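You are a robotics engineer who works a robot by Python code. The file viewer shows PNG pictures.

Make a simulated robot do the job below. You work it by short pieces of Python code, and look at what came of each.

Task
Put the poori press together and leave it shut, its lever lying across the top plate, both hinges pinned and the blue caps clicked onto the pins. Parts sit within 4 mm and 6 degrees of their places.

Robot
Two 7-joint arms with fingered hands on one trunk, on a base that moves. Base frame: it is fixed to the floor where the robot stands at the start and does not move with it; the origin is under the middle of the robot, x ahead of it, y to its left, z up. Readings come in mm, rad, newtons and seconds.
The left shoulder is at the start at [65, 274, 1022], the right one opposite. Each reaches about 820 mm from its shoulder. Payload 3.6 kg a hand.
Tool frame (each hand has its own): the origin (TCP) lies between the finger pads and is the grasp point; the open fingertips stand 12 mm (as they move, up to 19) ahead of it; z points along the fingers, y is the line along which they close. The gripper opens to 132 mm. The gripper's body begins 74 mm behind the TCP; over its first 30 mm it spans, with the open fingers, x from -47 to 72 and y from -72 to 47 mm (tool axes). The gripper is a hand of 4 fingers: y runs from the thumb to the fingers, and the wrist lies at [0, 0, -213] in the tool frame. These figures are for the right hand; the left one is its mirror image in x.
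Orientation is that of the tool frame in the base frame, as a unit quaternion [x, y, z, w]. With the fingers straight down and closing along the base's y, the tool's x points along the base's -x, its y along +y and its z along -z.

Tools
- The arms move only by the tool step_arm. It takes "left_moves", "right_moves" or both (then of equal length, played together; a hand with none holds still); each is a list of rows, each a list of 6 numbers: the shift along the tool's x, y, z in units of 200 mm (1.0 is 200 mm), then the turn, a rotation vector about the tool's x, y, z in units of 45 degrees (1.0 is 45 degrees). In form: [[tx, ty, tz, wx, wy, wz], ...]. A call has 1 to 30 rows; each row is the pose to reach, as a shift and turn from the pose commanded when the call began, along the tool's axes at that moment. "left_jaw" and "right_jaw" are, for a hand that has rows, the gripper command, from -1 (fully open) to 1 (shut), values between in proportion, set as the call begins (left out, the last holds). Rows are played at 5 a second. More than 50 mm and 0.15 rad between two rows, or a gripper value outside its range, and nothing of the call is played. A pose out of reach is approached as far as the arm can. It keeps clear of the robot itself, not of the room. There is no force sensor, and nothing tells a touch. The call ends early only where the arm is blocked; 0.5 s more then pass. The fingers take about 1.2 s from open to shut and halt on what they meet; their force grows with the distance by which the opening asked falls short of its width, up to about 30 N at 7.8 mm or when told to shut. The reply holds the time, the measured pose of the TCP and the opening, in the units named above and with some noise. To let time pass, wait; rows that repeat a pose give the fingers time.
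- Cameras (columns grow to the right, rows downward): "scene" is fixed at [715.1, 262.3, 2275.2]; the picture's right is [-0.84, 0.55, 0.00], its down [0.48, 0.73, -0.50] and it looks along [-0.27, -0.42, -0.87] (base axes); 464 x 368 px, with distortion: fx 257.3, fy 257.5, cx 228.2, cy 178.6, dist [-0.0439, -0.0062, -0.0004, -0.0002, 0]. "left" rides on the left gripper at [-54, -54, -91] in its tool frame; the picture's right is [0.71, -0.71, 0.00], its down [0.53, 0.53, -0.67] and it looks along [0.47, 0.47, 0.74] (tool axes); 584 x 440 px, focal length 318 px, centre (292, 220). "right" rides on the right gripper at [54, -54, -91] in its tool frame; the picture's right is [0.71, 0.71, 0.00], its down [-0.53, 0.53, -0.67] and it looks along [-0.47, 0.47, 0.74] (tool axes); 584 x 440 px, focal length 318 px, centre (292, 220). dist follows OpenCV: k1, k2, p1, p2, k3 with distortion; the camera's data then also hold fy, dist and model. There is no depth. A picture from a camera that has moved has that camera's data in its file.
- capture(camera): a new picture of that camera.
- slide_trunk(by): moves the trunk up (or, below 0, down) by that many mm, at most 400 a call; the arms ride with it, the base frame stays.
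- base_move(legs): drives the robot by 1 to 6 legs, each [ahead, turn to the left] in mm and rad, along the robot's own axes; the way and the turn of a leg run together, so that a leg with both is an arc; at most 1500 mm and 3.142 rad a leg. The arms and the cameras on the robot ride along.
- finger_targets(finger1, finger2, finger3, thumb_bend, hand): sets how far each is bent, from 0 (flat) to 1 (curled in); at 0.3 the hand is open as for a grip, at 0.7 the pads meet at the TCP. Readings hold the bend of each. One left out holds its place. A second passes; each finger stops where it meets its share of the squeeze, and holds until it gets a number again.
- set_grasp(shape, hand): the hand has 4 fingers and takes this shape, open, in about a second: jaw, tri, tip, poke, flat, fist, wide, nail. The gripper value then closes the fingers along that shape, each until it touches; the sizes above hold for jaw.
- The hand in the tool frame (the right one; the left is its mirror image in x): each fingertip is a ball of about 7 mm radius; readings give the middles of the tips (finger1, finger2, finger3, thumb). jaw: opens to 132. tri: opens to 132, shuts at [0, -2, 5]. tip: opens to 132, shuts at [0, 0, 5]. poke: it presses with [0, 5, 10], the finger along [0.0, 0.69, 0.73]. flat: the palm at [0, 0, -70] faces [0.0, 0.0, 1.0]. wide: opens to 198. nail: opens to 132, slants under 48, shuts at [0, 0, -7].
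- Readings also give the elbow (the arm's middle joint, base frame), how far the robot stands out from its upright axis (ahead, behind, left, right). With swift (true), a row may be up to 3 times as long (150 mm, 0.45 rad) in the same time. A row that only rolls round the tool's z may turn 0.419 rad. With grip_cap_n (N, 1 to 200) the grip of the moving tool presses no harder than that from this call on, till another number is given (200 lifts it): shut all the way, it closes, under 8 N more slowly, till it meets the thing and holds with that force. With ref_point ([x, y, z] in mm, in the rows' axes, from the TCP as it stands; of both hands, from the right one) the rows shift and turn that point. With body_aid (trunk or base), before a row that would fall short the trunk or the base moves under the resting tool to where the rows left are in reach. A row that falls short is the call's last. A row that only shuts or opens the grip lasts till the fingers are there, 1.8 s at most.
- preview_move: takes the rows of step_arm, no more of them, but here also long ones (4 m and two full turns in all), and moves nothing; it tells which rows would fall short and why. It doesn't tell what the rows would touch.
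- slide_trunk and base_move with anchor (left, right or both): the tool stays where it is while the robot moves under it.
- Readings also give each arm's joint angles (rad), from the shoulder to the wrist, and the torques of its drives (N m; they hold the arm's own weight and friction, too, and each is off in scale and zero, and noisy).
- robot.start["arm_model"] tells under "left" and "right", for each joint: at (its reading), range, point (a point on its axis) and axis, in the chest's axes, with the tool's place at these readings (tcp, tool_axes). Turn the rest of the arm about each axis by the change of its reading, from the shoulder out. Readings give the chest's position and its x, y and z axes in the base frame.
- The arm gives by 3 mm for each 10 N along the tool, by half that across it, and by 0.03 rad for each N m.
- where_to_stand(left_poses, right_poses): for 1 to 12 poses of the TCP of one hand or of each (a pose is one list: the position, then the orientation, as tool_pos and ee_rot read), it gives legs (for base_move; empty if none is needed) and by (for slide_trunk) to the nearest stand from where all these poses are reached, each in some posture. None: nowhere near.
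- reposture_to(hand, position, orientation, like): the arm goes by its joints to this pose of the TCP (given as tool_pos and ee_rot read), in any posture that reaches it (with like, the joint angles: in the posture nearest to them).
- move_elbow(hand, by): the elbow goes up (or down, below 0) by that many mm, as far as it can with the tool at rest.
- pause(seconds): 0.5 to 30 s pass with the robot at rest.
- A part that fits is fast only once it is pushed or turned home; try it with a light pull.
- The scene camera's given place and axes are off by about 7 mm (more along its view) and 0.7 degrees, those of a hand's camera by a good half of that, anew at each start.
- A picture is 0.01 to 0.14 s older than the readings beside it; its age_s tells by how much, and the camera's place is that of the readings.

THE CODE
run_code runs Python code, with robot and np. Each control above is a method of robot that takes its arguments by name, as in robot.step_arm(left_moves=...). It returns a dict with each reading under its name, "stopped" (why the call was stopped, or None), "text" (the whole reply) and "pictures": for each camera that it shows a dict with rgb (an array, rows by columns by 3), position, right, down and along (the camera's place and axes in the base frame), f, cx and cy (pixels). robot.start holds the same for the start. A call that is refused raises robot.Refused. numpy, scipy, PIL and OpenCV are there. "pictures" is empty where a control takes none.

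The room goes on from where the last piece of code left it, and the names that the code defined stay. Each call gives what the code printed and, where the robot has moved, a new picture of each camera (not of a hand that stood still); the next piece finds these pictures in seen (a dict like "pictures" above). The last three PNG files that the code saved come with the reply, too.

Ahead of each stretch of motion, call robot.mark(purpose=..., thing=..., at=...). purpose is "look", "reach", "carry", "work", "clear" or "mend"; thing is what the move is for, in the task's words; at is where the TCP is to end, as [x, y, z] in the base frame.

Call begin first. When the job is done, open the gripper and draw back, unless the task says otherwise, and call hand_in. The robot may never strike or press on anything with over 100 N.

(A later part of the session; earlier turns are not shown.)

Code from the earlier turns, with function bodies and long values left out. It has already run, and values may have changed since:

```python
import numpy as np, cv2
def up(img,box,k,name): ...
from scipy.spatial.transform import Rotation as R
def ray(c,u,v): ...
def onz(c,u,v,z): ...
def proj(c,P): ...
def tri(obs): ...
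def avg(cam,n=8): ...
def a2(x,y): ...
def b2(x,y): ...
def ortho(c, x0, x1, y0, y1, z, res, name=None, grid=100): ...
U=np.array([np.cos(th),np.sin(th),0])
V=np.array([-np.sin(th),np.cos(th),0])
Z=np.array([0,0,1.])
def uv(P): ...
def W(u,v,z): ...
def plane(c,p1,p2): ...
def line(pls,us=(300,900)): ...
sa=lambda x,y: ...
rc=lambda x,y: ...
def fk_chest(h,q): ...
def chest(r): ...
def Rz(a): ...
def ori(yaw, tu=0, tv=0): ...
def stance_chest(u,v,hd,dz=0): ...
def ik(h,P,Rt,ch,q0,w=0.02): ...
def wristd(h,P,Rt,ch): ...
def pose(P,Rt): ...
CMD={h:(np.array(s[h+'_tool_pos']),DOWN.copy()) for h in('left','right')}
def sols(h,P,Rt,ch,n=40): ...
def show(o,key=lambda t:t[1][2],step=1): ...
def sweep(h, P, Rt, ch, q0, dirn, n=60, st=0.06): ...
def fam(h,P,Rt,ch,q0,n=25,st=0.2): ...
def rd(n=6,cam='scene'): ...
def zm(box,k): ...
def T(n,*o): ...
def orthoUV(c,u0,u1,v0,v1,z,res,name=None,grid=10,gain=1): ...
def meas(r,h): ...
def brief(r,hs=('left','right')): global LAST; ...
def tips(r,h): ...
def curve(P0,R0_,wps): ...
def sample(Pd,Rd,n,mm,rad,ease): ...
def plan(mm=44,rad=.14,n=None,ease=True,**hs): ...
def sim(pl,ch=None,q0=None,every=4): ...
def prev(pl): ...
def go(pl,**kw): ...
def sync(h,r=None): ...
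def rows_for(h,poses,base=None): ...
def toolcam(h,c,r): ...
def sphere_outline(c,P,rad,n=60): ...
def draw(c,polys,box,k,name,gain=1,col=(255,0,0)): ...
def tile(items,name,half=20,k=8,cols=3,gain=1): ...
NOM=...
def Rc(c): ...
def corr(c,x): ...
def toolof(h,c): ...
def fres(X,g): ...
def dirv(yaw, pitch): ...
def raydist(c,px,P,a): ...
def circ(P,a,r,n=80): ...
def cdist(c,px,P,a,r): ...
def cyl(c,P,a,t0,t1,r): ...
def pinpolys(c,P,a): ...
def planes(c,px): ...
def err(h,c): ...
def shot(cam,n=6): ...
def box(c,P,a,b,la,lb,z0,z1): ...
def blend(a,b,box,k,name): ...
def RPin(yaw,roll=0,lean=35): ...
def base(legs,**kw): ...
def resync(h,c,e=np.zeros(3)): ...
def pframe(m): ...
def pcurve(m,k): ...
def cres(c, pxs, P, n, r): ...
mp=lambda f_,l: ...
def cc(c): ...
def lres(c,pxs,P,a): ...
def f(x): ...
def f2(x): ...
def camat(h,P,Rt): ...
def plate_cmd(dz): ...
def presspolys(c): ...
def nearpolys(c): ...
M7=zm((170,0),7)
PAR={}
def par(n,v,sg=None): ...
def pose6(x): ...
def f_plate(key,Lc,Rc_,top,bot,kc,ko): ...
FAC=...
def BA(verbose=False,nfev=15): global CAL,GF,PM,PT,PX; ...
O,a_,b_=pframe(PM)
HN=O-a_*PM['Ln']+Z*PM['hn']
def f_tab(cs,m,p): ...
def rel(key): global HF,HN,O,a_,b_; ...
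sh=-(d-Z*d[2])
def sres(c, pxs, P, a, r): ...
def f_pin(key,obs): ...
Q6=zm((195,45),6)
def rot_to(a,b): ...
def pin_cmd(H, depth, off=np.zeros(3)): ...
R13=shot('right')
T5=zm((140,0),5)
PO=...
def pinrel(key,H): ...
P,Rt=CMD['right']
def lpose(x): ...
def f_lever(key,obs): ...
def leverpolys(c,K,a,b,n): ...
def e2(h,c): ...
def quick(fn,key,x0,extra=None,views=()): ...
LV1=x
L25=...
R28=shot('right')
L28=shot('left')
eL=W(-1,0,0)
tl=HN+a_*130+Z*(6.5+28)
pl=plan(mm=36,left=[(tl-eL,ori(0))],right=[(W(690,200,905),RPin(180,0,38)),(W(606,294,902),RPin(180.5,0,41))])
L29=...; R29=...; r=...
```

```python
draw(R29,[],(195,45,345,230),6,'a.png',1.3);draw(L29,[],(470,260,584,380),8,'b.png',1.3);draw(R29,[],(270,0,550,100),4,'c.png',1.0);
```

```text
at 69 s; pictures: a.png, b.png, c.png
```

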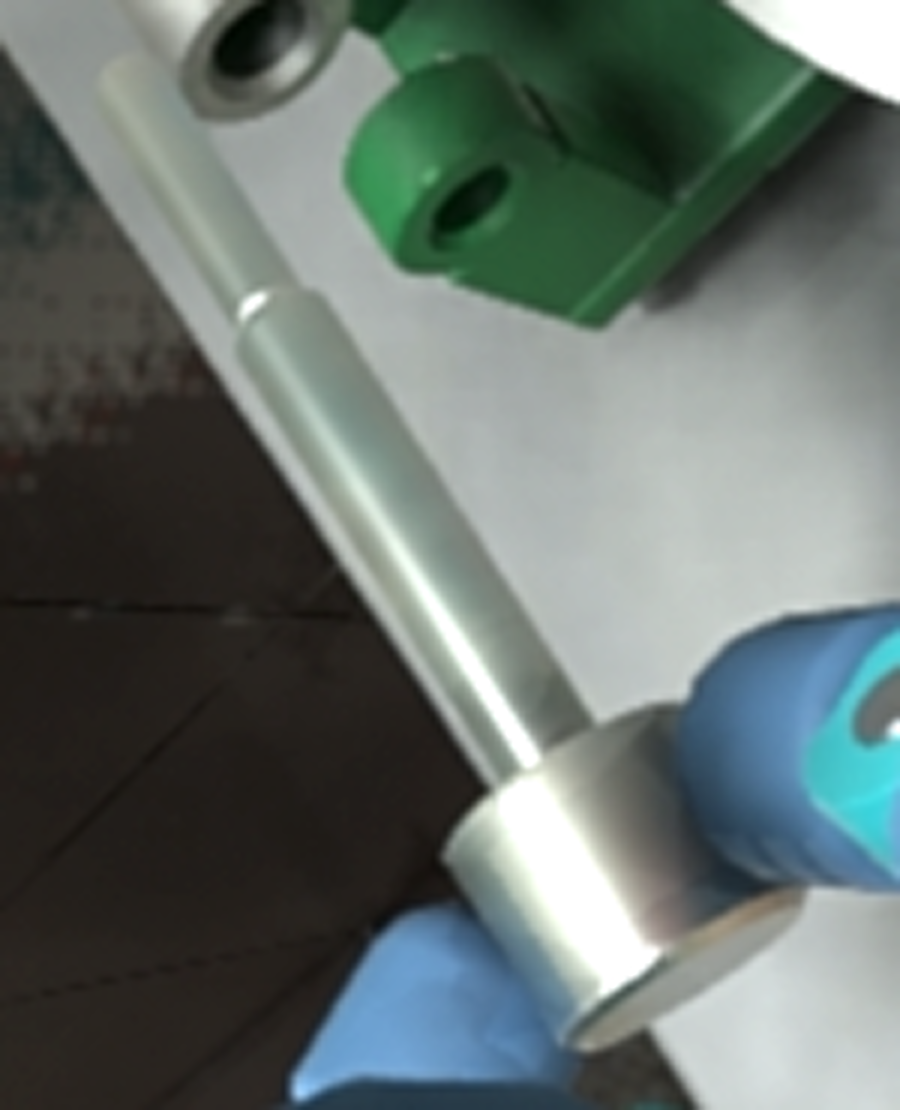

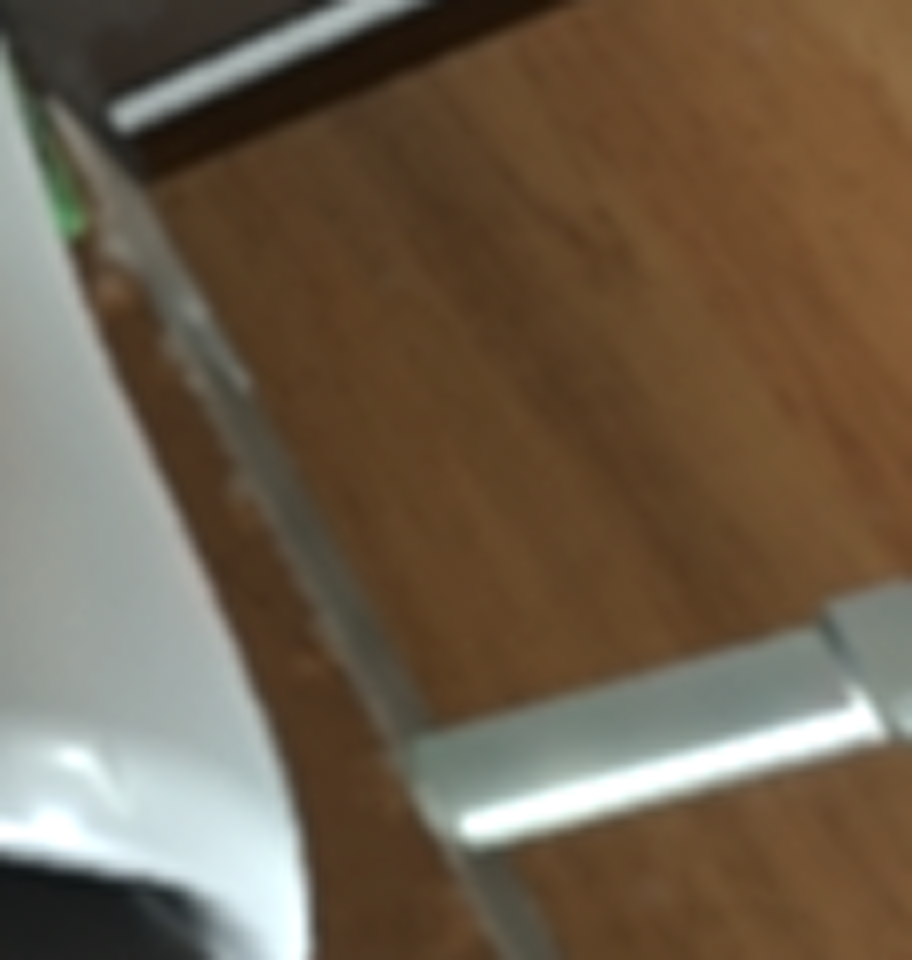

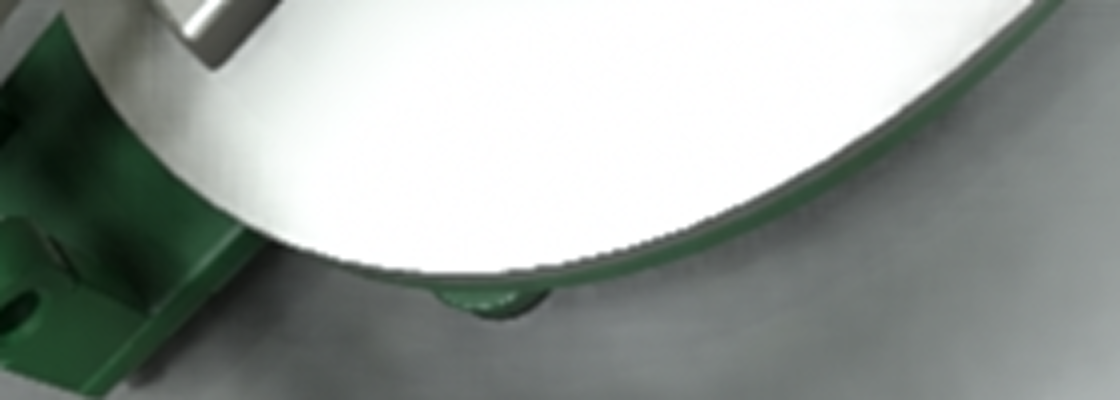

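```python
c3=zm((40,0),3);c8=zm((470,260),8);c4=zm((270,0),4)
PO+=[(R29,'nRil',mp(M7,[(577,520),(600,460),(650,408),(710,378)])),(R29,'nRol',mp(M7,[(640,615),(650,570),(700,505)])),(R29,'nRoc',mp(M7,[(675,585),(705,535),(760,505),(780,530),(750,580),(700,610)])),
     (R29,'gbot',mp(c4,[(600,283),(780,215),(940,110),(1060,8)])),(R13,'nRil',mp(zm((0,245),12),[(20,310),(150,215),(330,170)])),(R13,'nRol',mp(zm((0,245),12),[(85,470),(180,482),(350,440)]))]
par('plS',[714.3,400.5,811])
FAC.append(('plS',[L29,R29],lambda cs,m,p:np.r_[cres(cs(L29),mp(c3,[(565,128),(700,45),(900,12),(1130,65),(413,465),(460,620),(590,735),(800,805)])+[(482,130)],W(*p['plS'])+Z*p['pl'][1],Z,p['pl'][0])/.9,
   cres(cs(R29),mp(c4,[(62,15),(110,105),(200,195),(330,255),(460,272),(620,250),(800,175),(1030,3)]),W(*p['plS'])+Z*p['pl'][1],Z,p['pl'][0])/.9,(p['plS'][2]-m['zw'])/.5]))
par('lv29',[609.5,398,868.5,0,0,0])
FAC.append(('lv29',[],f_lever('lv29',[(R29,'endR',mp(M7,[(388,410),(415,335),(470,280),(530,258),(580,310),(555,385),(490,442),(430,456)])),(R29,'chR',mp(M7,[(415,395),(445,335),(505,300),(545,330),(520,390),(450,427)])),
  (R29,'sil',mp(M7,[(195,125),(375,392)])),(R29,'endL',mp(M7,[(182,75),(205,15)])),(R29,'tR',mp(M7,[(470,190),(622,0)])),(R29,'bR',mp(M7,[(555,235),(735,0)])),
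  (L29,'tL',mp(c3,[(125,250),(410,460),(650,635),(1015,897)])),(L29,'tR',mp(c3,[(55,-3),(404,278),(744,556),(1037,797)])),(L29,'bR',mp(c3,[(160,0),(540,325),(780,540)]))])))
par('pin29',[606.5,307,894,0,0])
FAC.append(('pin29',[],f_pin('pin29',[(R29,'s2',mp(Q6,[(103,105),(235,318),(200,130),(300,285)])),(R29,'s1',mp(Q6,[(240,365),(345,540),(445,700),(330,305),(470,520),(595,720)])),(R29,'sh',mp(Q6,[(447,865),(510,960)])),
 (R29,'tip',mp(Q6,[(122,60)])),(R29,'step',mp(Q6,[(272,295)])),(R29,'under',mp(Q6,[(480,803),(560,745),(665,703)])),(R29,'end',mp(Q6,[(565,1040),(650,965),(760,900),(805,895),(750,962),(650,1028)])),
 (L29,'s2',mp(c8,[(430,738),(810,625),(500,848),(880,742)])),(L29,'s1',mp(c8,[(835,598),(905,580)])),(L29,'tip',mp(c8,[(420,795)]))])))
BA(6);rel('pl10')
K,la,lb,ln=lpose(PAR['lv29'][0]);print('knuckle-hinge',(K-HN)@a_,(K-HN)@b_,(K-HN)[2])
pinrel('pin29',HN)
```

```text
right [-2.78, 0.43, -7.43, -0.51, -0.14, 0.34] [0.27, 0.39, 0.73, 0.09, 0.09, 0.08]
left [-0.6, -2.75, -3.34, 0.15, -0.03, -0.3] [0.32, 0.42, 0.72, 0.12, 0.12, 0.09]
scene [-0.44, 0.45, -0.97, -0.18, -0.2, 0.07] [5.61, 5.67, 5.21, 0.22, 0.21, 0.4]
{'cu': (714.2, 0.4), 'cv': (400.2, 0.4), 'psi': (-0.0, 0.2), 'rw': (68.4, 0.3), 'zw': (811.4, 0.7), 'rg': (79.9, 0.4), 'zg': (810.7, 0.8), 'zb': (801.3, 0.8), 'Lf': (105.7, 0.4), 'hf': (821.3, 0.6), 'Ln': (105.6, 0.5), 'hn': (840.4, 0.9), 'wo': (25.9, 0.2), 'wi': (15.9, 0.2), 'rl': (9.4, 0.1), 'rc': (5.9, 0.1)}
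tab [26.2, 810.0] [0.7 5. ]
pl [79.97, 6.26, 105.78, 9.78, 15.21, 8.44, 5.73, 11.03, 20.75] [0.3 0.3 0.4 0.8 0.6 0.2 0.1 0.2 0.6]
pl9 [716.47, 385.28, 884.96, -0.13, 3.04, -0.12] [0.5 0.5 0.8 0.3 0.2 0.3]
pl10 [714.31, 401.56, 833.94, 0.25, -0.17, -0.13] [0.5 0.5 0.8 0.3 0.3 0.2]
pin [9.73, 15.33, 3.98, 40.69, 2.79, 63.34] [0.1 0.2 0.1 0.3 0.1 0.3]
pin10 [816.69, 308.23, 872.6, -1.15, -6.68] [0.5 0.4 0.8 0.3 0.3]
pinA [661.62, -256.53, 801.56, 2.93, -0.31] [0.5 0.6 0.8 0.3 0.7]
pin13 [820.61, 304.23, 820.39, 0.18, 1.14] [0.4 0.4 0.7 0.3 0.3]
pinB [741.79, -260.55, 801.6, 3.1, -0.04] [0.6 0.6 0.9 0.3 0.7]
lv [8.71, 14.77, 8.32, 5.49] [0.1 0.2 0.2 0.3]
lv0 [631.09, -151.89, 800.78, 0.28, 0.27, 85.67] [0.5 0.6 0.9 0.9 0.6 0.2]
plS [713.54, 399.85, 811.65] [0.5 0.5 0.8]
lv29 [609.31, 400.46, 865.94, 0.76, -0.8, -0.76] [0.8 1.3 1.8 1.  0.7 0.4]
pin29 [608.3, 307.81, 896.49, 0.38, -1.98] [0.7 0.5 1.  0.4 0.6]
pinBz [ 0.1 -0. ]
lv0 [ 0.7 -1.4 -0.5  0.7 -1.1 -1.  -0.4  0.2  0.1  0.1  0.8 -0.9  0.2  1.   0.7  0.8  0.3  0.5 -0.6 -0.6 -0.4  0.6 -0.   0.8  0.5  0.2  0.8 -0.5 -0.3  0.5  0.5
  0.  -0.1  0.3  0.6 -0.8 -0.6 -0.5 -0.3  0.   0.5]
plS [ 0.1  0.8 -1.3  0.3  0.1  1.9 -1.8 -0.5  0.9  0.6  0.7  0.1 -0.7 -0.5  0.1  0.2 -0.2  0.4]
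lv29 [-0.7 -0.9  0.4  1.3 -0.9 -0.7  0.   0.4  0.7 -0.1  0.1 -1.2 -0.6  0.6 -0.3 -1.3  0.4  0.3  1.4  2.3  0.4 -0.7  1.  -0.3 -0.8 -0.1 -2.8 -0.5  0.4  0.8  0.9
  1.8 -0.7]
pin29 [-1.1 -1.1 -0.7 -0.1 -0.   0.7  0.4 -0.6  0.5  0.3  1.  -0.3 -0.1 -0.1  0.3  0.1  0.1 -0.3  0.3  0.9 -0.   1.   1.4 -0.1  1.7  2.9  1.   0.8  0.6  0.2]
nRil [-0.1 -1.4 -1.2 -0.3]
nRol [-0.3 -0.4  0.6]
nRoc [-0.4 -0.2 -0.1 -2.6 -1.4 -0. ]
gbot [ 0.4 -0.5 -0.9  1.1]
nRil [-0.1  0.4  0.6]
nRol [ 0.2 -0.1  0.8]
[[-1.09, 0.53, 0.26, -0.04, -0.02, -0.01], [-0.36, -0.28, -1.35, 0.01, -0.02, 0.02], [-0.09, 0.01, 0.02, 0.0, -0.01, 0.0], [0.06, 0.55, 0.46, -0.07, -0.01, 0.02]]
knuckle-hinge [ 0.1  1.1 22.7] centre [ 0.1  1.4 22.5]
knuckle-hinge 0.7143660753781068 0.23439414713526718 25.521483057947194
tip a,depth,z [0.14, -3.21, 53.88] head a,z [-0.25, 56.07] yaw,pitch [0.36, -1.98]
at 69 s; pictures: none, as the robot has not moved
```

```python
def handpose(h,c,r=None):
    # the hand's pose that fits the calibrated view
    n=corr(NOM[h],CAL[h]);c_=cc(c);Rt=Rc(c_)@Rc(n).T;u_,_,v_=np.linalg.svd(Rt);Rt=u_@v_;return c_['position']-Rt@n['position'],Rt
P25,R25t=handpose('left',L25);Kb,lab,lbb,lnb=lpose(LV1)
print('in hand at the pick',R25t.T@(Kb-P25),R25t.T@(Kb+lab*130-P25),np.round(R25t.T@lab,4).tolist())
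P29,R29t=handpose('left',L29);print(uv(P29))
fn=[f_ for n,_,f_ in FAC if n=='lv29'][0]
def ex(x):
    K,a,b,n=lpose(x);g=R29t.T@(K+a*130-P29);d=R29t.T@a
    return [(g[1]+.3)/.6,(g[2]-6.8)/.7,np.degrees(d[2])/.35,x[3]/1.]
x=quick(fn,'lv29',PAR['lv29'][0],ex,(R29,L29));K,la,lb,ln=lpose(x);LV29=x
print('knuckle-hinge',(K-HN)@a_,(K-HN)@b_,(K-HN)[2],'in hand',R29t.T@(K-P29),R29t.T@(K+la*130-P29))
```

```text
in hand at the pick [130.4   0.3   6.4] [ 0.4 -0.2  5.9] [-1.0, -0.0036, -0.004]
[739.2 398.5 874.2]
lv29 [609.53, 399.72, 866.68, 0.41, -0.39, -0.53] [0.8 0.7 0.8 0.6 0.3 0.2] 
 res [-0.8 -1.1  0.1  1.1 -1.  -0.9 -0.2  0.3  0.7 -0.2 -0.  -1.3 -0.8  0.5 -0.4 -1.4  0.3  0.2  1.5  2.3  0.3 -1.   0.7 -0.5 -0.9 -0.1 -2.5 -0.3  0.5  0.7  1.1
  1.7 -0.9  0.4 -0.3 -0.4  0.4]
knuckle-hinge 0.9317082677217992 -0.5005004872934296 26.261795747327596 in hand [129.7   0.7   6.9] [-0.3 -0.   6.6]
at 69 s; pictures: none, as the robot has not moved
```

```python
Dl=R.from_rotvec(np.radians(0.6*V+0.45*Z-0.3*U)).as_matrix();CMDl=CMD['left']
def lev_cmd(dz):return HN+Z*dz+Dl@(CMDl[0]-K),Dl@CMDl[1]
robot.mark(purpose='carry',thing='lever',at=list(lev_cmd(0)[0]))
r=go({'left':[lev_cmd(d) for d in(24,20,15,11)]});tips(r,'left')
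R30=shot('right');L30=shot('left');err('left',L30);err('right',R30)
draw(R30,[],(170,0,330,115),7,'a.png',1.5);blend(L29,L30,(0,0,520,340),2.2,'b.png')
```

```text
left uv [738.7 400.1 859.4] w 13.9 q [ 1.77  0.55 -1.35  0.93 -1.42  1.62 -1.2 ] elbow [ 458.9  476.5 1059.7] tq [17.84, 3.36, 5.24, -1.39, -0.11, -0.27, -0.32]
left err uv [-0.6 -1.8  0.9] rot [0.2, 0.08, -0.08]
left [0.12, 0.67, 0.11, 0.66] [[-90.0, -0.3, -5.4], [-0.1, 11.6, 4.8], [89.7, -0.3, -4.4], [0.3, -12.2, 3.6]]
left cam-derived [739.9 399.5 858.7] err [ 0.6 -2.5  0.3] rot [0.18, -0.01, -0.05]
right cam-derived [607.  294.2 902.8] err [1.  0.2 0.8] rot [-0.03, -0.0, -0.22]
at 70 s; pictures: scene, left, a.png, b.png
```

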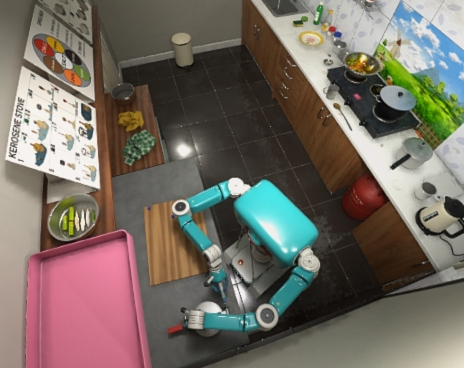

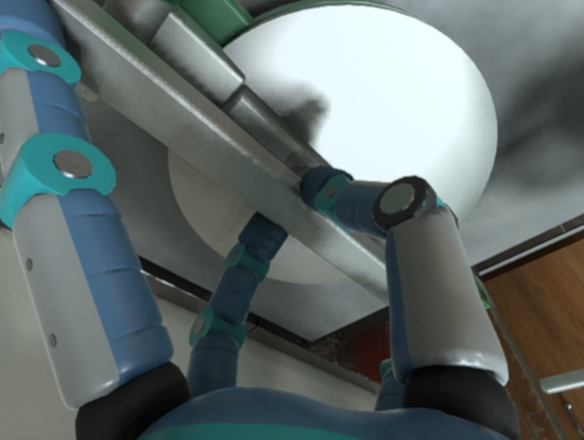

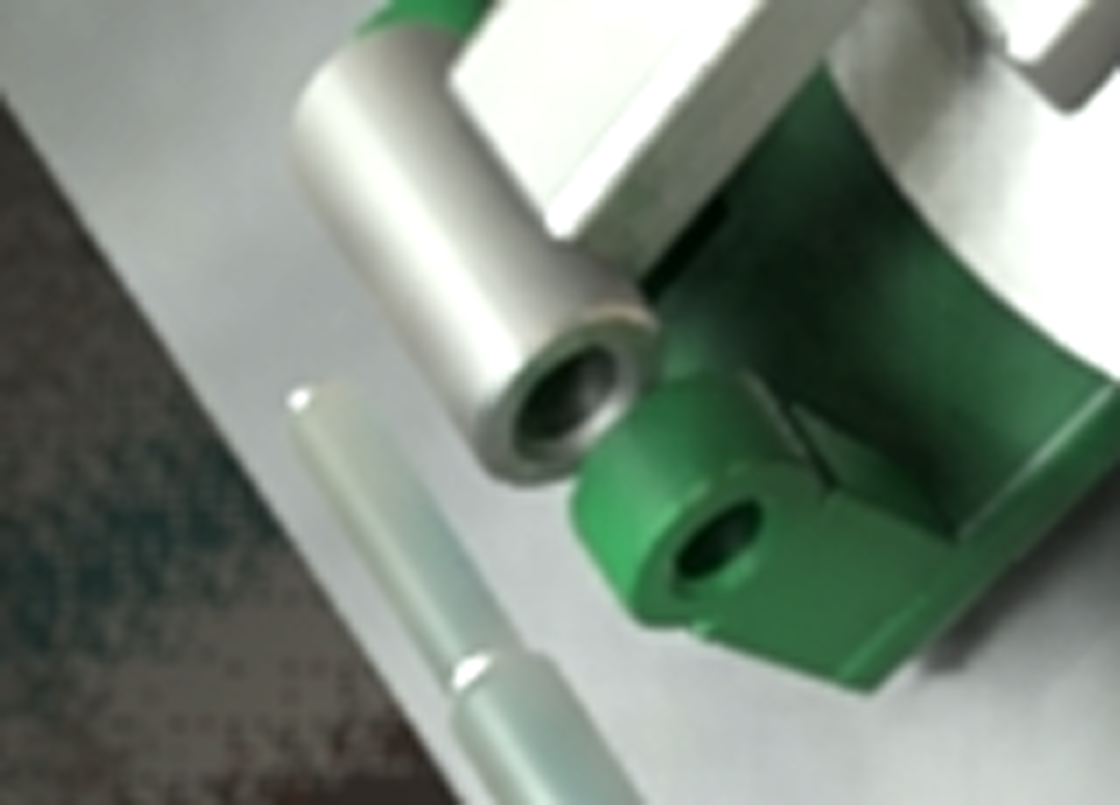

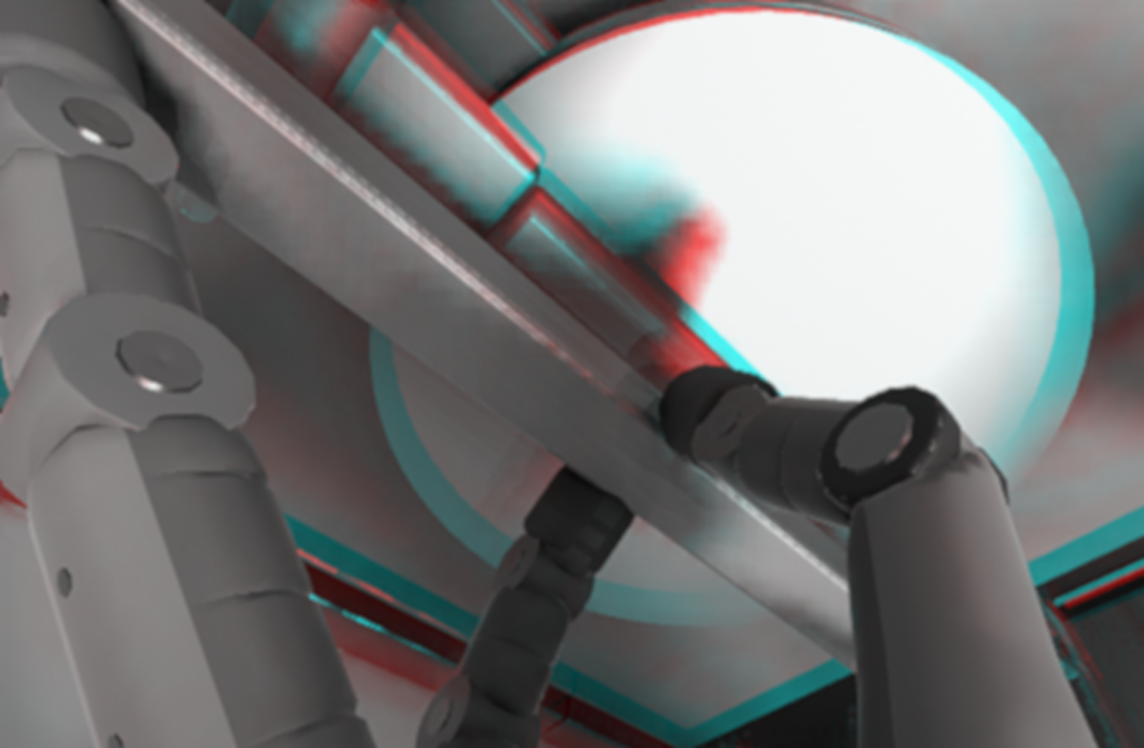

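```python
ob=[(R30,'endR',mp(M7,[(478,450),(505,385),(560,330),(620,308),(655,335),(530,487)])),(R30,'chR',mp(M7,[(512,440),(540,385),(600,347),(632,365)])),(R30,'sil',mp(M7,[(300,180),(470,440)])),(R30,'endL',mp(M7,[(293,130),(320,70),(385,28)]))]
lug=[(R30,'nRil',mp(M7,[(572,510),(595,452),(645,400),(705,370)])),(R30,'nRoc',mp(M7,[(670,575),(700,527),(755,497)]))]
P30,R30t=handpose('left',L30)
fl=f_lever('k',ob)
def ex(x):
    K,a,b,n=lpose(x);return [*((R30t.T@(K-P30)-[129.9,.6,6.8])/[1,1,.9]),x[3]/.5,(x[4]-.3)/.4,x[5]/.4]
x=quick(lambda cs,m,p:np.r_[fl(cs,m,p),np.concatenate([cres(cs(c),px,*pcurve(m,k))/.7 for c,k,px in lug])],'k',[608.6,400.2,851.4,0,.3,0],ex,(R30,))
Kn=lpose(x)[0];d=Kn-HN;print(uv(d))
assert abs(d@a_)<2 and 9<d[2]<13.5
P,Rt=CMD['left'];sh=-a_*(d@a_)-b_*(d@b_)*.5
r=go({'left':[(P+sh*f_-Z*d[2]*g_,Rt) for f_,g_ in((.6,.35),(1,.75),(1,1))]});tips(r,'left')
R31=shot('right');L31=shot('left');err('left',L31);err('right',R31)
draw(R31,[],(170,0,330,115),7,'a.png',1.5);blend(L29,L31,(0,0,520,340),2.2,'b.png')
```

```text
k [609.05, 400.02, 853.98, 0.05, 0.3, -0.15] [0.4 0.6 0.8 0.5 0.4 0.4] 
 res [ 0.4 -0.5  0.2  0.8 -1.2 -0.5  0.3 -1.1 -0.3 -0.6 -0.7 -0.4  0.1  0.6  0.   0.4 -0.7 -0.6  0.   0.4  0.4  0.3  0.9  0.9 -0.8  0.1  0.  -0.4]
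[ 0.4 -0.2 13.6]
Traceback (most recent call last):
  File "code73", line 10, in <module>
    assert abs(d@a_)<2 and 9<d[2]<13.5
           ^^^^^^^^^^^^^^^^^^^^^^^^^^^
AssertionError
at 70 s; pictures: none, as the robot has not moved
```

```python
P,Rt=CMD['left'];sh=-a_*0.4
r=go({'left':[(P+sh*f_-Z*12.8*g_,Rt) for f_,g_ in((.6,.35),(1,.75),(1,1))]});tips(r,'left')
R31=shot('right');L31=shot('left');err('left',L31);err('right',R31)
draw(R31,[],(170,0,330,115),7,'a.png',1.5);blend(L29,L31,(0,0,520,340),2.2,'b.png')
```

```text
left uv [738.1 400.4 846.3] w 14.0 q [ 1.75  0.55 -1.36  0.95 -1.43  1.59 -1.19] elbow [ 460.3  476.3 1053.1] tq [16.52, 3.84, 5.02, -0.96, -0.11, -0.06, -0.27]
left err uv [-0.8 -1.6  0.6] rot [0.22, -0.03, -0.08]
left [0.12, 0.67, 0.12, 0.66] [[-90.0, -0.3, -5.4], [-0.1, 11.6, 4.8], [89.7, -0.3, -4.4], [0.3, -12.2, 3.6]]
left cam-derived [740.9 400.2 846.1] err [ 2.  -1.7  0.4] rot [0.28, -0.08, -0.1]
right cam-derived [606.6 294.4 903. ] err [0.6 0.4 1. ] rot [-0.02, -0.02, -0.17]
at 70 s; pictures: scene, left, a.png, b.png
```

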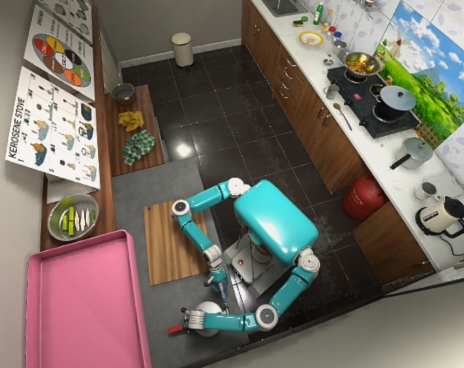

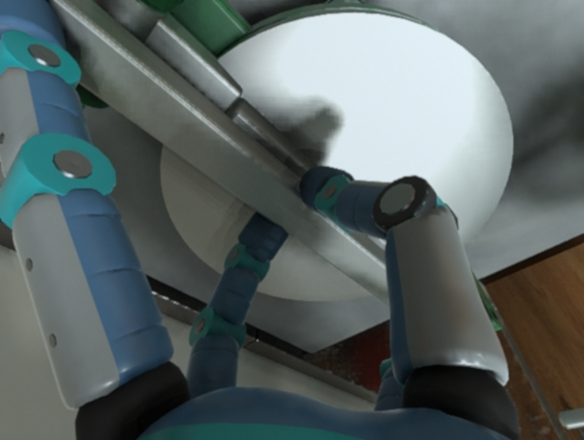

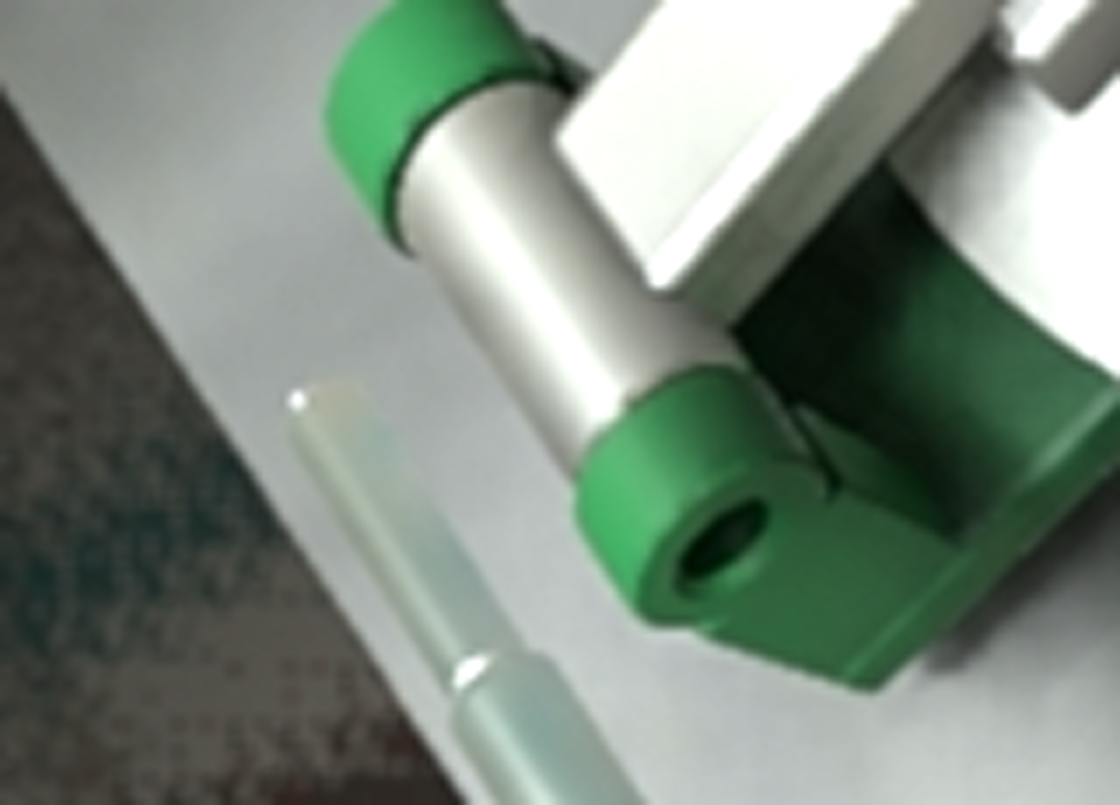

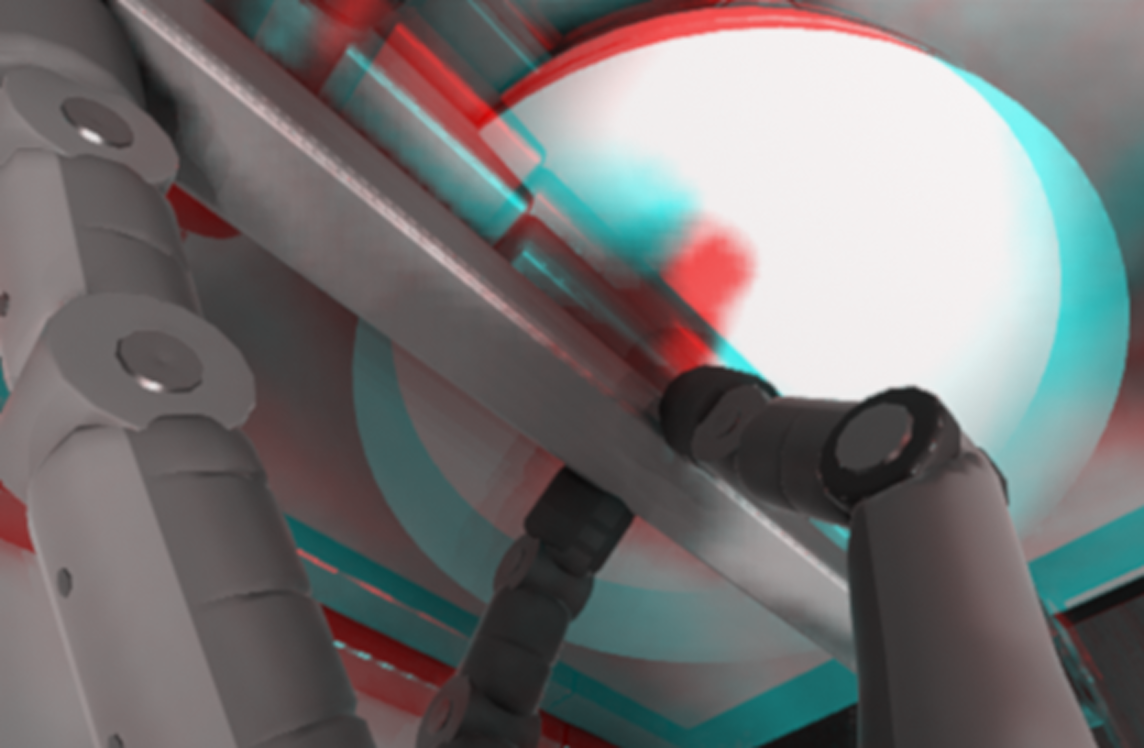

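```python
x=PAR['pin29'][0];pinL=PAR['pin'][0][5];pP=W(*x[:3]);pa=dirv(x[3],x[4]-0.2)
CMDp=CMD['right'];Dr=rot_to(pa,b_)
robot.mark(purpose='carry',thing='second pin',at=list(pin_cmd(HN,pinL)[0]))
pl=plan(n=5,right=[pin_cmd(HN,-10,Z*25),pin_cmd(HN,-7)]);r=prev(pl)
if r['text'].startswith('every row'):r=go(pl)
R32=shot('right');L32=shot('left');err('left',L32);err('right',R32)
draw(R32,[],(140,0,340,230),5,'a.png',1.5);draw(L32,[],(464,240,584,350),8,'b.png',1.5);
```

```text
preview: every row is in reach
right fingertips at the last pose, as now bent (base frame): [[678.0, 112.0, 841.0], [659.0, 97.0, 886.0], [651.0, 119.0, 841.0], [679.0, 171.0, 911.0]]
right uv [606.7 288.8 845.5] w 76.9 q [ 1.48  0.62 -1.18  1.95 -1.99  0.97  0.52] elbow [ 703.9 -133.   983.3] tq [11.93, 3.44, 7.0, -0.38, -0.56, -0.45, -0.19]
right err uv [ 0.4 -1.1  0.1] rot [-0.11, 0.08, -0.03]
left cam-derived [740.7 400.3 846. ] err [ 1.8 -1.6  0.4] rot [0.28, -0.14, -0.1]
right cam-derived [607.1 288.6 845.5] err [ 0.7 -1.3  0.1] rot [-0.04, -0.01, 0.01]
at 72 s; pictures: scene, right, a.png, b.png
```

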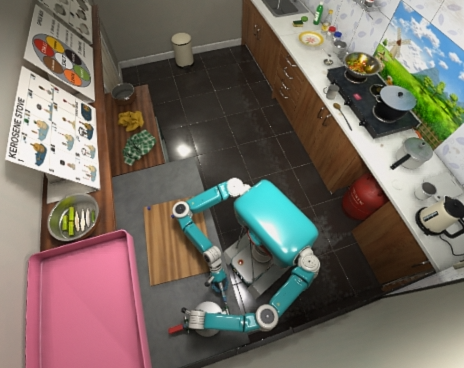

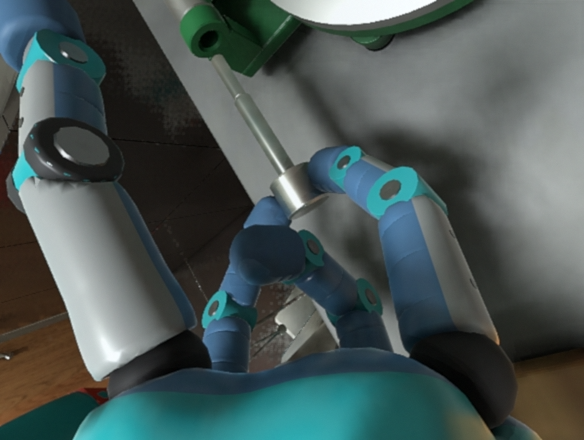

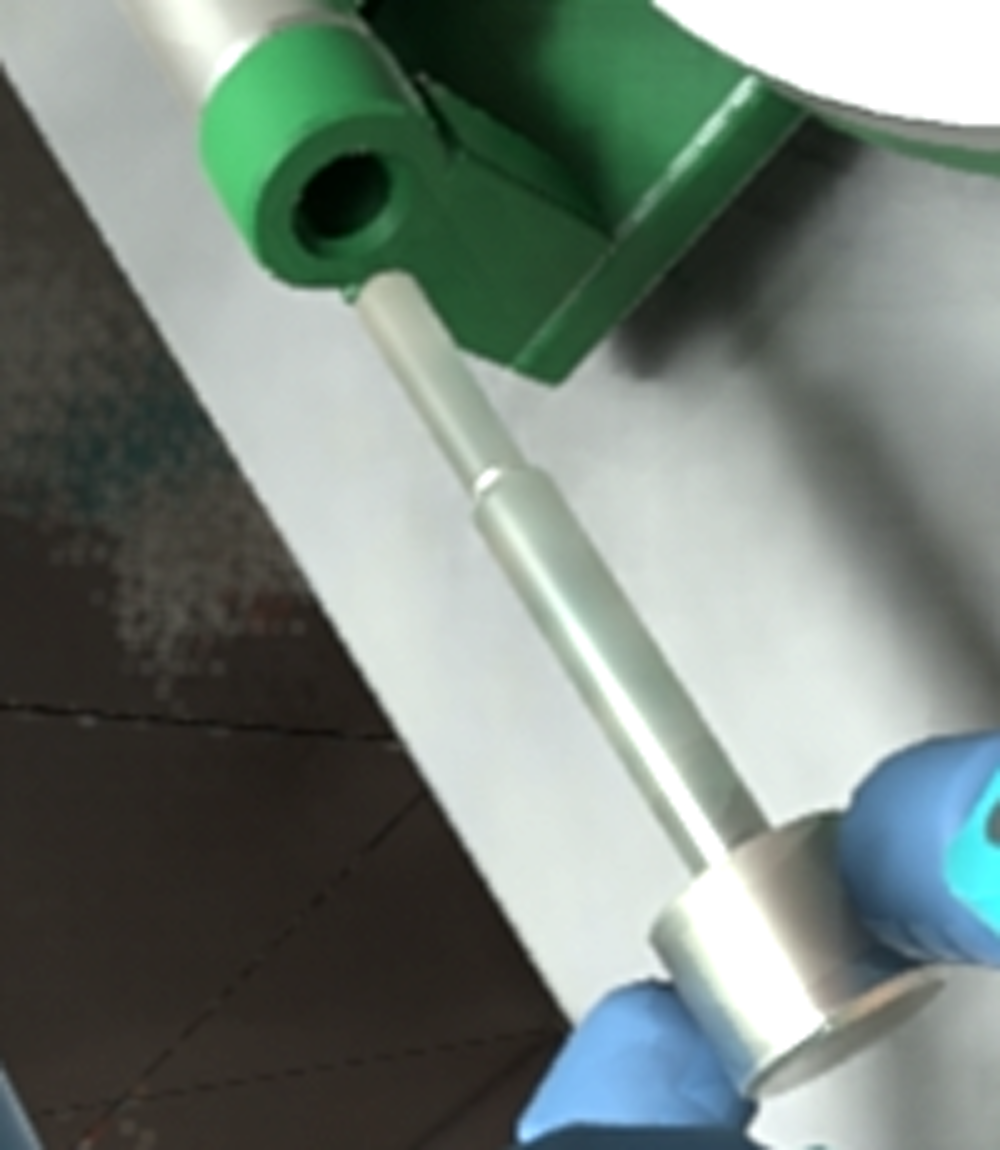

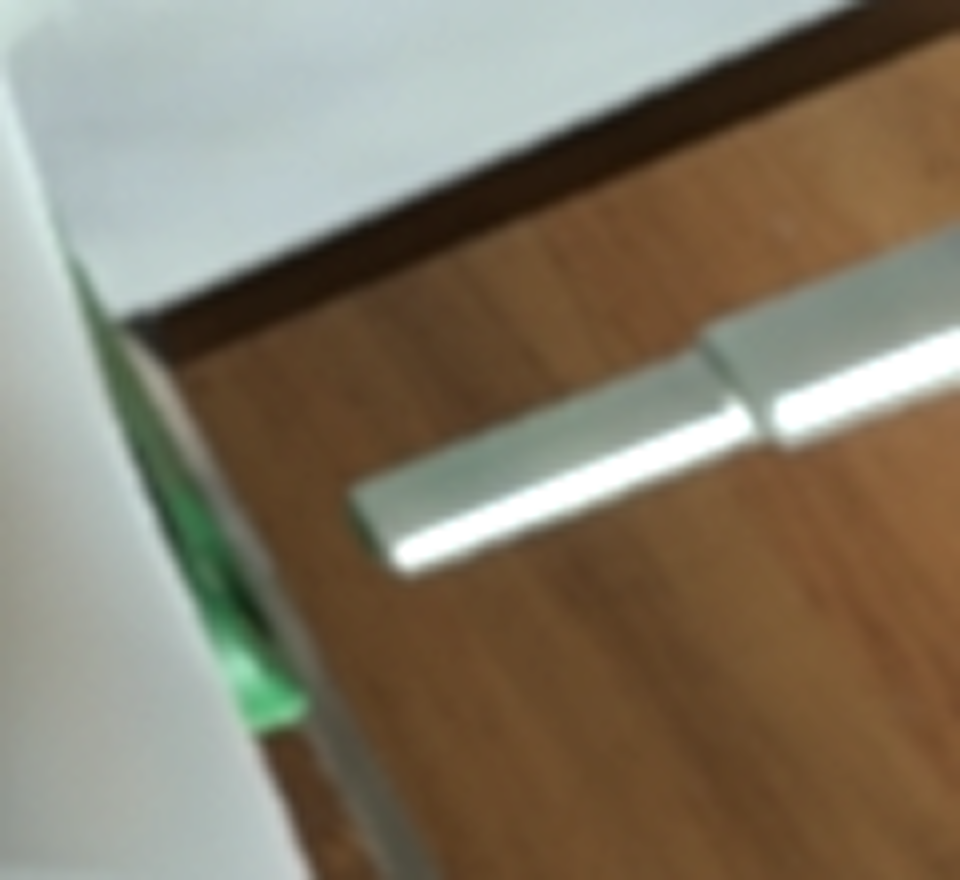

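```python
d8=zm((464,240),8)
par('pin32',[609,302.5,839,0,0])
FAC.append(('pin32',[R32,L32],f_pin('pin32',[(R32,'s2',mp(T5,[(358,310),(472,490),(415,280),(527,462)])),(R32,'s1',mp(T5,[(477,530),(585,700),(692,870),(550,480),(660,655),(772,825)])),(R32,'sh',mp(T5,[(652,942),(705,1025)])),
 (R32,'tip',mp(T5,[(380,274)])),(R32,'step',mp(T5,[(503,470)])),(R32,'under',mp(T5,[(680,895),(750,842),(830,812)])),(R32,'end',mp(T5,[(752,1085),(825,1018),(942,975),(890,1027),(820,1078)])),
 (L32,'s2',mp(d8,[(360,488),(690,350),(420,577),(750,440)])),(L32,'s1',mp(d8,[(715,328),(955,225),(795,448),(955,385)])),(L32,'tip0',mp(d8,[(373,535)])),(L32,'step',mp(d8,[(745,388)]))])))
PO+=[(R32,'nRoc',mp(T5,[(293,220),(312,178),(360,152),(405,180),(398,228),(335,258)])),(R32,'nRol',mp(T5,[(255,235),(280,170),(340,122),(395,112),(435,135),(285,283)])),(R32,'nRil',mp(T5,[(202,140),(215,95),(260,45),(310,25)])),
     (L32,'nRol',mp(d8,[(305,705),(255,595),(205,490)])),(R31,'nRil',mp(M7,[(577,510),(598,450),(648,397),(708,366)])),(R31,'nRoc',mp(M7,[(673,575),(703,525),(758,495)])),(R31,'nLol',mp(M7,[(325,115),(345,55),(392,3)])),(R31,'nLil',mp(M7,[(385,205),(410,140),(470,90),(520,75)]))]
par('lv31',[608.6,400.2,840.4,0,.3,0],[3,1,1.0,.5,.4,.4])
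FAC.append(('lv31',[R31],f_lever('lv31',[(R31,'sil',mp(M7,[(415,260),(575,478),(735,345)])),(R31,'endL',mp(M7,[(397,210),(420,145),(478,97),(525,83)])),(R32,'sil',mp(T5,[(118,0),(200,115)])),(R31,'bR',mp(M7,[(735,325),(990,50)])),(R31,'tR',mp(M7,[(665,288),(915,0)]))])))
BA(8);rel('pl10');pinrel('pin32',HN);print('knuckle',uv(lpose(PAR['lv31'][0])[0]-HN))
```

```text
right [-2.91, 0.57, -7.4, -0.47, -0.09, 0.37] [0.26, 0.37, 0.67, 0.09, 0.09, 0.08]
left [-0.62, -2.64, -3.31, 0.18, -0.02, -0.27] [0.31, 0.41, 0.66, 0.12, 0.11, 0.09]
scene [-0.45, 0.45, -0.94, -0.18, -0.19, 0.07] [5.61, 5.67, 5.2, 0.22, 0.21, 0.4]
{'cu': (714.2, 0.4), 'cv': (400.4, 0.4), 'psi': (-0.2, 0.1), 'rw': (68.5, 0.3), 'zw': (811.1, 0.7), 'rg': (80.0, 0.3), 'zg': (810.4, 0.8), 'zb': (801.0, 0.8), 'Lf': (105.9, 0.3), 'hf': (821.2, 0.6), 'Ln': (105.9, 0.4), 'hn': (839.7, 0.7), 'wo': (25.8, 0.2), 'wi': (15.8, 0.1), 'rl': (9.4, 0.1), 'rc': (5.8, 0.1)}
tab [26.14, 810.0] [0.7 5. ]
pl [79.98, 6.3, 105.85, 9.91, 15.32, 8.44, 5.74, 11.03, 20.85] [0.3 0.3 0.4 0.8 0.6 0.2 0.1 0.2 0.6]
pl9 [716.48, 385.33, 884.81, -0.11, 3.0, -0.12] [0.5 0.5 0.7 0.3 0.2 0.3]
pl10 [714.37, 401.57, 833.88, 0.27, -0.18, -0.14] [0.5 0.4 0.8 0.3 0.3 0.2]
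pin [9.72, 15.32, 3.96, 40.65, 2.82, 63.28] [0.1 0.2 0.  0.2 0.1 0.3]
pin10 [816.68, 308.21, 872.57, -1.09, -6.67] [0.5 0.4 0.8 0.3 0.3]
pinA [661.59, -256.57, 801.58, 2.97, -0.29] [0.5 0.6 0.8 0.3 0.7]
pin13 [820.66, 304.28, 820.32, 0.24, 1.13] [0.4 0.4 0.7 0.3 0.3]
pinB [741.74, -260.6, 801.63, 3.12, -0.03] [0.6 0.6 0.9 0.3 0.7]
lv [8.76, 14.9, 8.44, 5.47] [0.1 0.2 0.2 0.2]
lv0 [631.03, -151.77, 800.56, -0.02, 0.33, 85.64] [0.5 0.6 0.8 0.9 0.6 0.2]
plS [713.46, 399.94, 811.45] [0.5 0.4 0.7]
lv29 [608.93, 401.2, 865.12, 0.51, -0.72, -0.77] [0.7 1.3 1.6 1.  0.7 0.4]
pin29 [608.09, 307.93, 896.44, 0.45, -1.92] [0.6 0.5 1.  0.4 0.6]
pin32 [606.63, 302.46, 839.34, 0.03, 0.91] [0.6 0.5 0.9 0.4 0.6]
lv31 [609.3, 399.94, 840.46, 0.28, 0.52, -0.07] [0.5 0.7 0.8 0.5 0.4 0.4]
plS [ 0.1  0.8 -1.4  0.3  0.2  1.9 -1.7 -0.4  1.1  0.6  0.7  0.1 -0.7 -0.5  0.1  0.2 -0.1  0.6]
lv29 [-0.8 -1.   0.3  1.3 -0.9 -0.8 -0.1  0.4  0.7 -0.1  0.2 -1.1 -0.7  0.6 -0.3 -1.4  0.4  0.2  1.3  2.1  0.3 -0.9  0.9 -0.3 -0.7  0.  -3.  -0.6  0.4  0.9  0.9
  1.9 -0.6]
pin29 [-1.2 -1.3 -0.8 -0.2  0.   0.7  0.5 -0.5  0.6  0.3  1.  -0.2 -0.2 -0.   0.3  0.1  0.1 -0.3  0.3  0.8  0.   1.1  1.5 -0.2  1.5  2.8  1.   0.8  0.6  0.4]
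pin32 [-0.2 -0.8  0.6 -0.1  0.4 -0.4 -0.8 -1.2 -1.3 -0.   0.3 -0.3  0.   0.5 -0.1  0.3 -0.2 -0.5  1.3 -0.9  0.6  1.7  0.7  1.5  1.6 -0.  -0.2  0.7  0.6  0.3 -0.1
  0.2  1.1]
lv31 [ 1.4 -0.7  0.2  1.1  0.7  0.   0.2  0.8 -1.8 -0.2  1.5 -0.1  0.5]
nRoc [ 0.1 -0.2 -0.3 -1.7 -0.1 -0.8]
nRol [ 0.2 -1.3 -0.5  0.8  0.7  0.3]
nRil [ 0.3 -0.4 -0.3  0.3]
nRol [ 0.1 -1.1  1.5]
nRil [ 0.  -0.7 -0.4  0.5]
nRoc [0.3 0.4 0.4]
nLol [0.4 0.  0.4]
nLil [ 0.2 -0.2 -0.6  0.1]
[[-1.06, 0.51, 0.24, -0.04, -0.02, -0.0], [-0.34, -0.38, -1.35, 0.01, -0.02, 0.02], [-0.12, -0.08, 0.07, 0.02, -0.02, -0.0], [0.02, 0.57, 0.5, -0.08, -0.01, 0.02]]
knuckle-hinge [ 0.   1.2 22.9] centre [ 0.2  1.2 22.7]
tip a,depth,z [-1.56, -9.1, 0.67] head a,z [-1.41, -0.34] yaw,pitch [-0.13, 0.91]
knuckle [ 1.  -0.7  0.8]
at 72 s; pictures: none, as the robot has not moved
```

```python
P,Rt=CMD['right'];P=P+a_*1.6+Z*0.1;Pl,Rl=CMD['left'];Pl=Pl-a_*0.9-Z*0.6
robot.mark(purpose='work',thing='second pin',at=list(P+b_*72))
ds=(3,8,14,20,26,32,38,43,47)
r=go({'right':[(P+b_*d,Rt) for d in ds],'left':[(Pl,Rl)]*len(ds)});tips(r,'right')
R33=shot('right');L33=shot('left');err('left',L33);err('right',R33)
draw(R33,[],(140,0,340,230),5,'a.png',1.5);blend(L32,L33,(0,0,584,400),2,'b.png')
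```

```text
right uv [608.6 339.1 846.2] w 76.9 q [ 1.54  0.48 -1.19  1.76 -1.97  0.95  0.47] elbow [693.1 -89.2 988.2] tq [13.41, 3.44, 7.37, 0.0, -0.55, -0.35, -0.08]
left uv [737.8 400.3 846.1] w 14.0 q [ 1.75  0.55 -1.36  0.95 -1.43  1.59 -1.19] elbow [ 461.   479.3 1048.9] tq [16.03, 3.02, 4.49, -0.69, 0.13, 0.09, -0.38]
right err uv [0.5 2.1 0.7] rot [-0.11, 0.08, -0.03]
left err uv [-0.2 -1.7  1. ] rot [0.27, -0.37, 0.15]
right [0.65, 1.0, 0.65, 0.31] [[14.7, -0.4, 6.5], [-0.4, -17.5, -39.2], [-13.7, 0.6, 7.3], [-0.6, -90.3, -5.2]]
left cam-derived [740.5 400.1 845.8] err [ 2.5 -1.8  0.7] rot [0.3, -0.21, -0.05]
right cam-derived [607.6 337.4 847. ] err [-0.4  0.5  1.5] rot [-0.06, -0.12, -0.05]
at 74 s; pictures: scene, right, a.png, b.png
```

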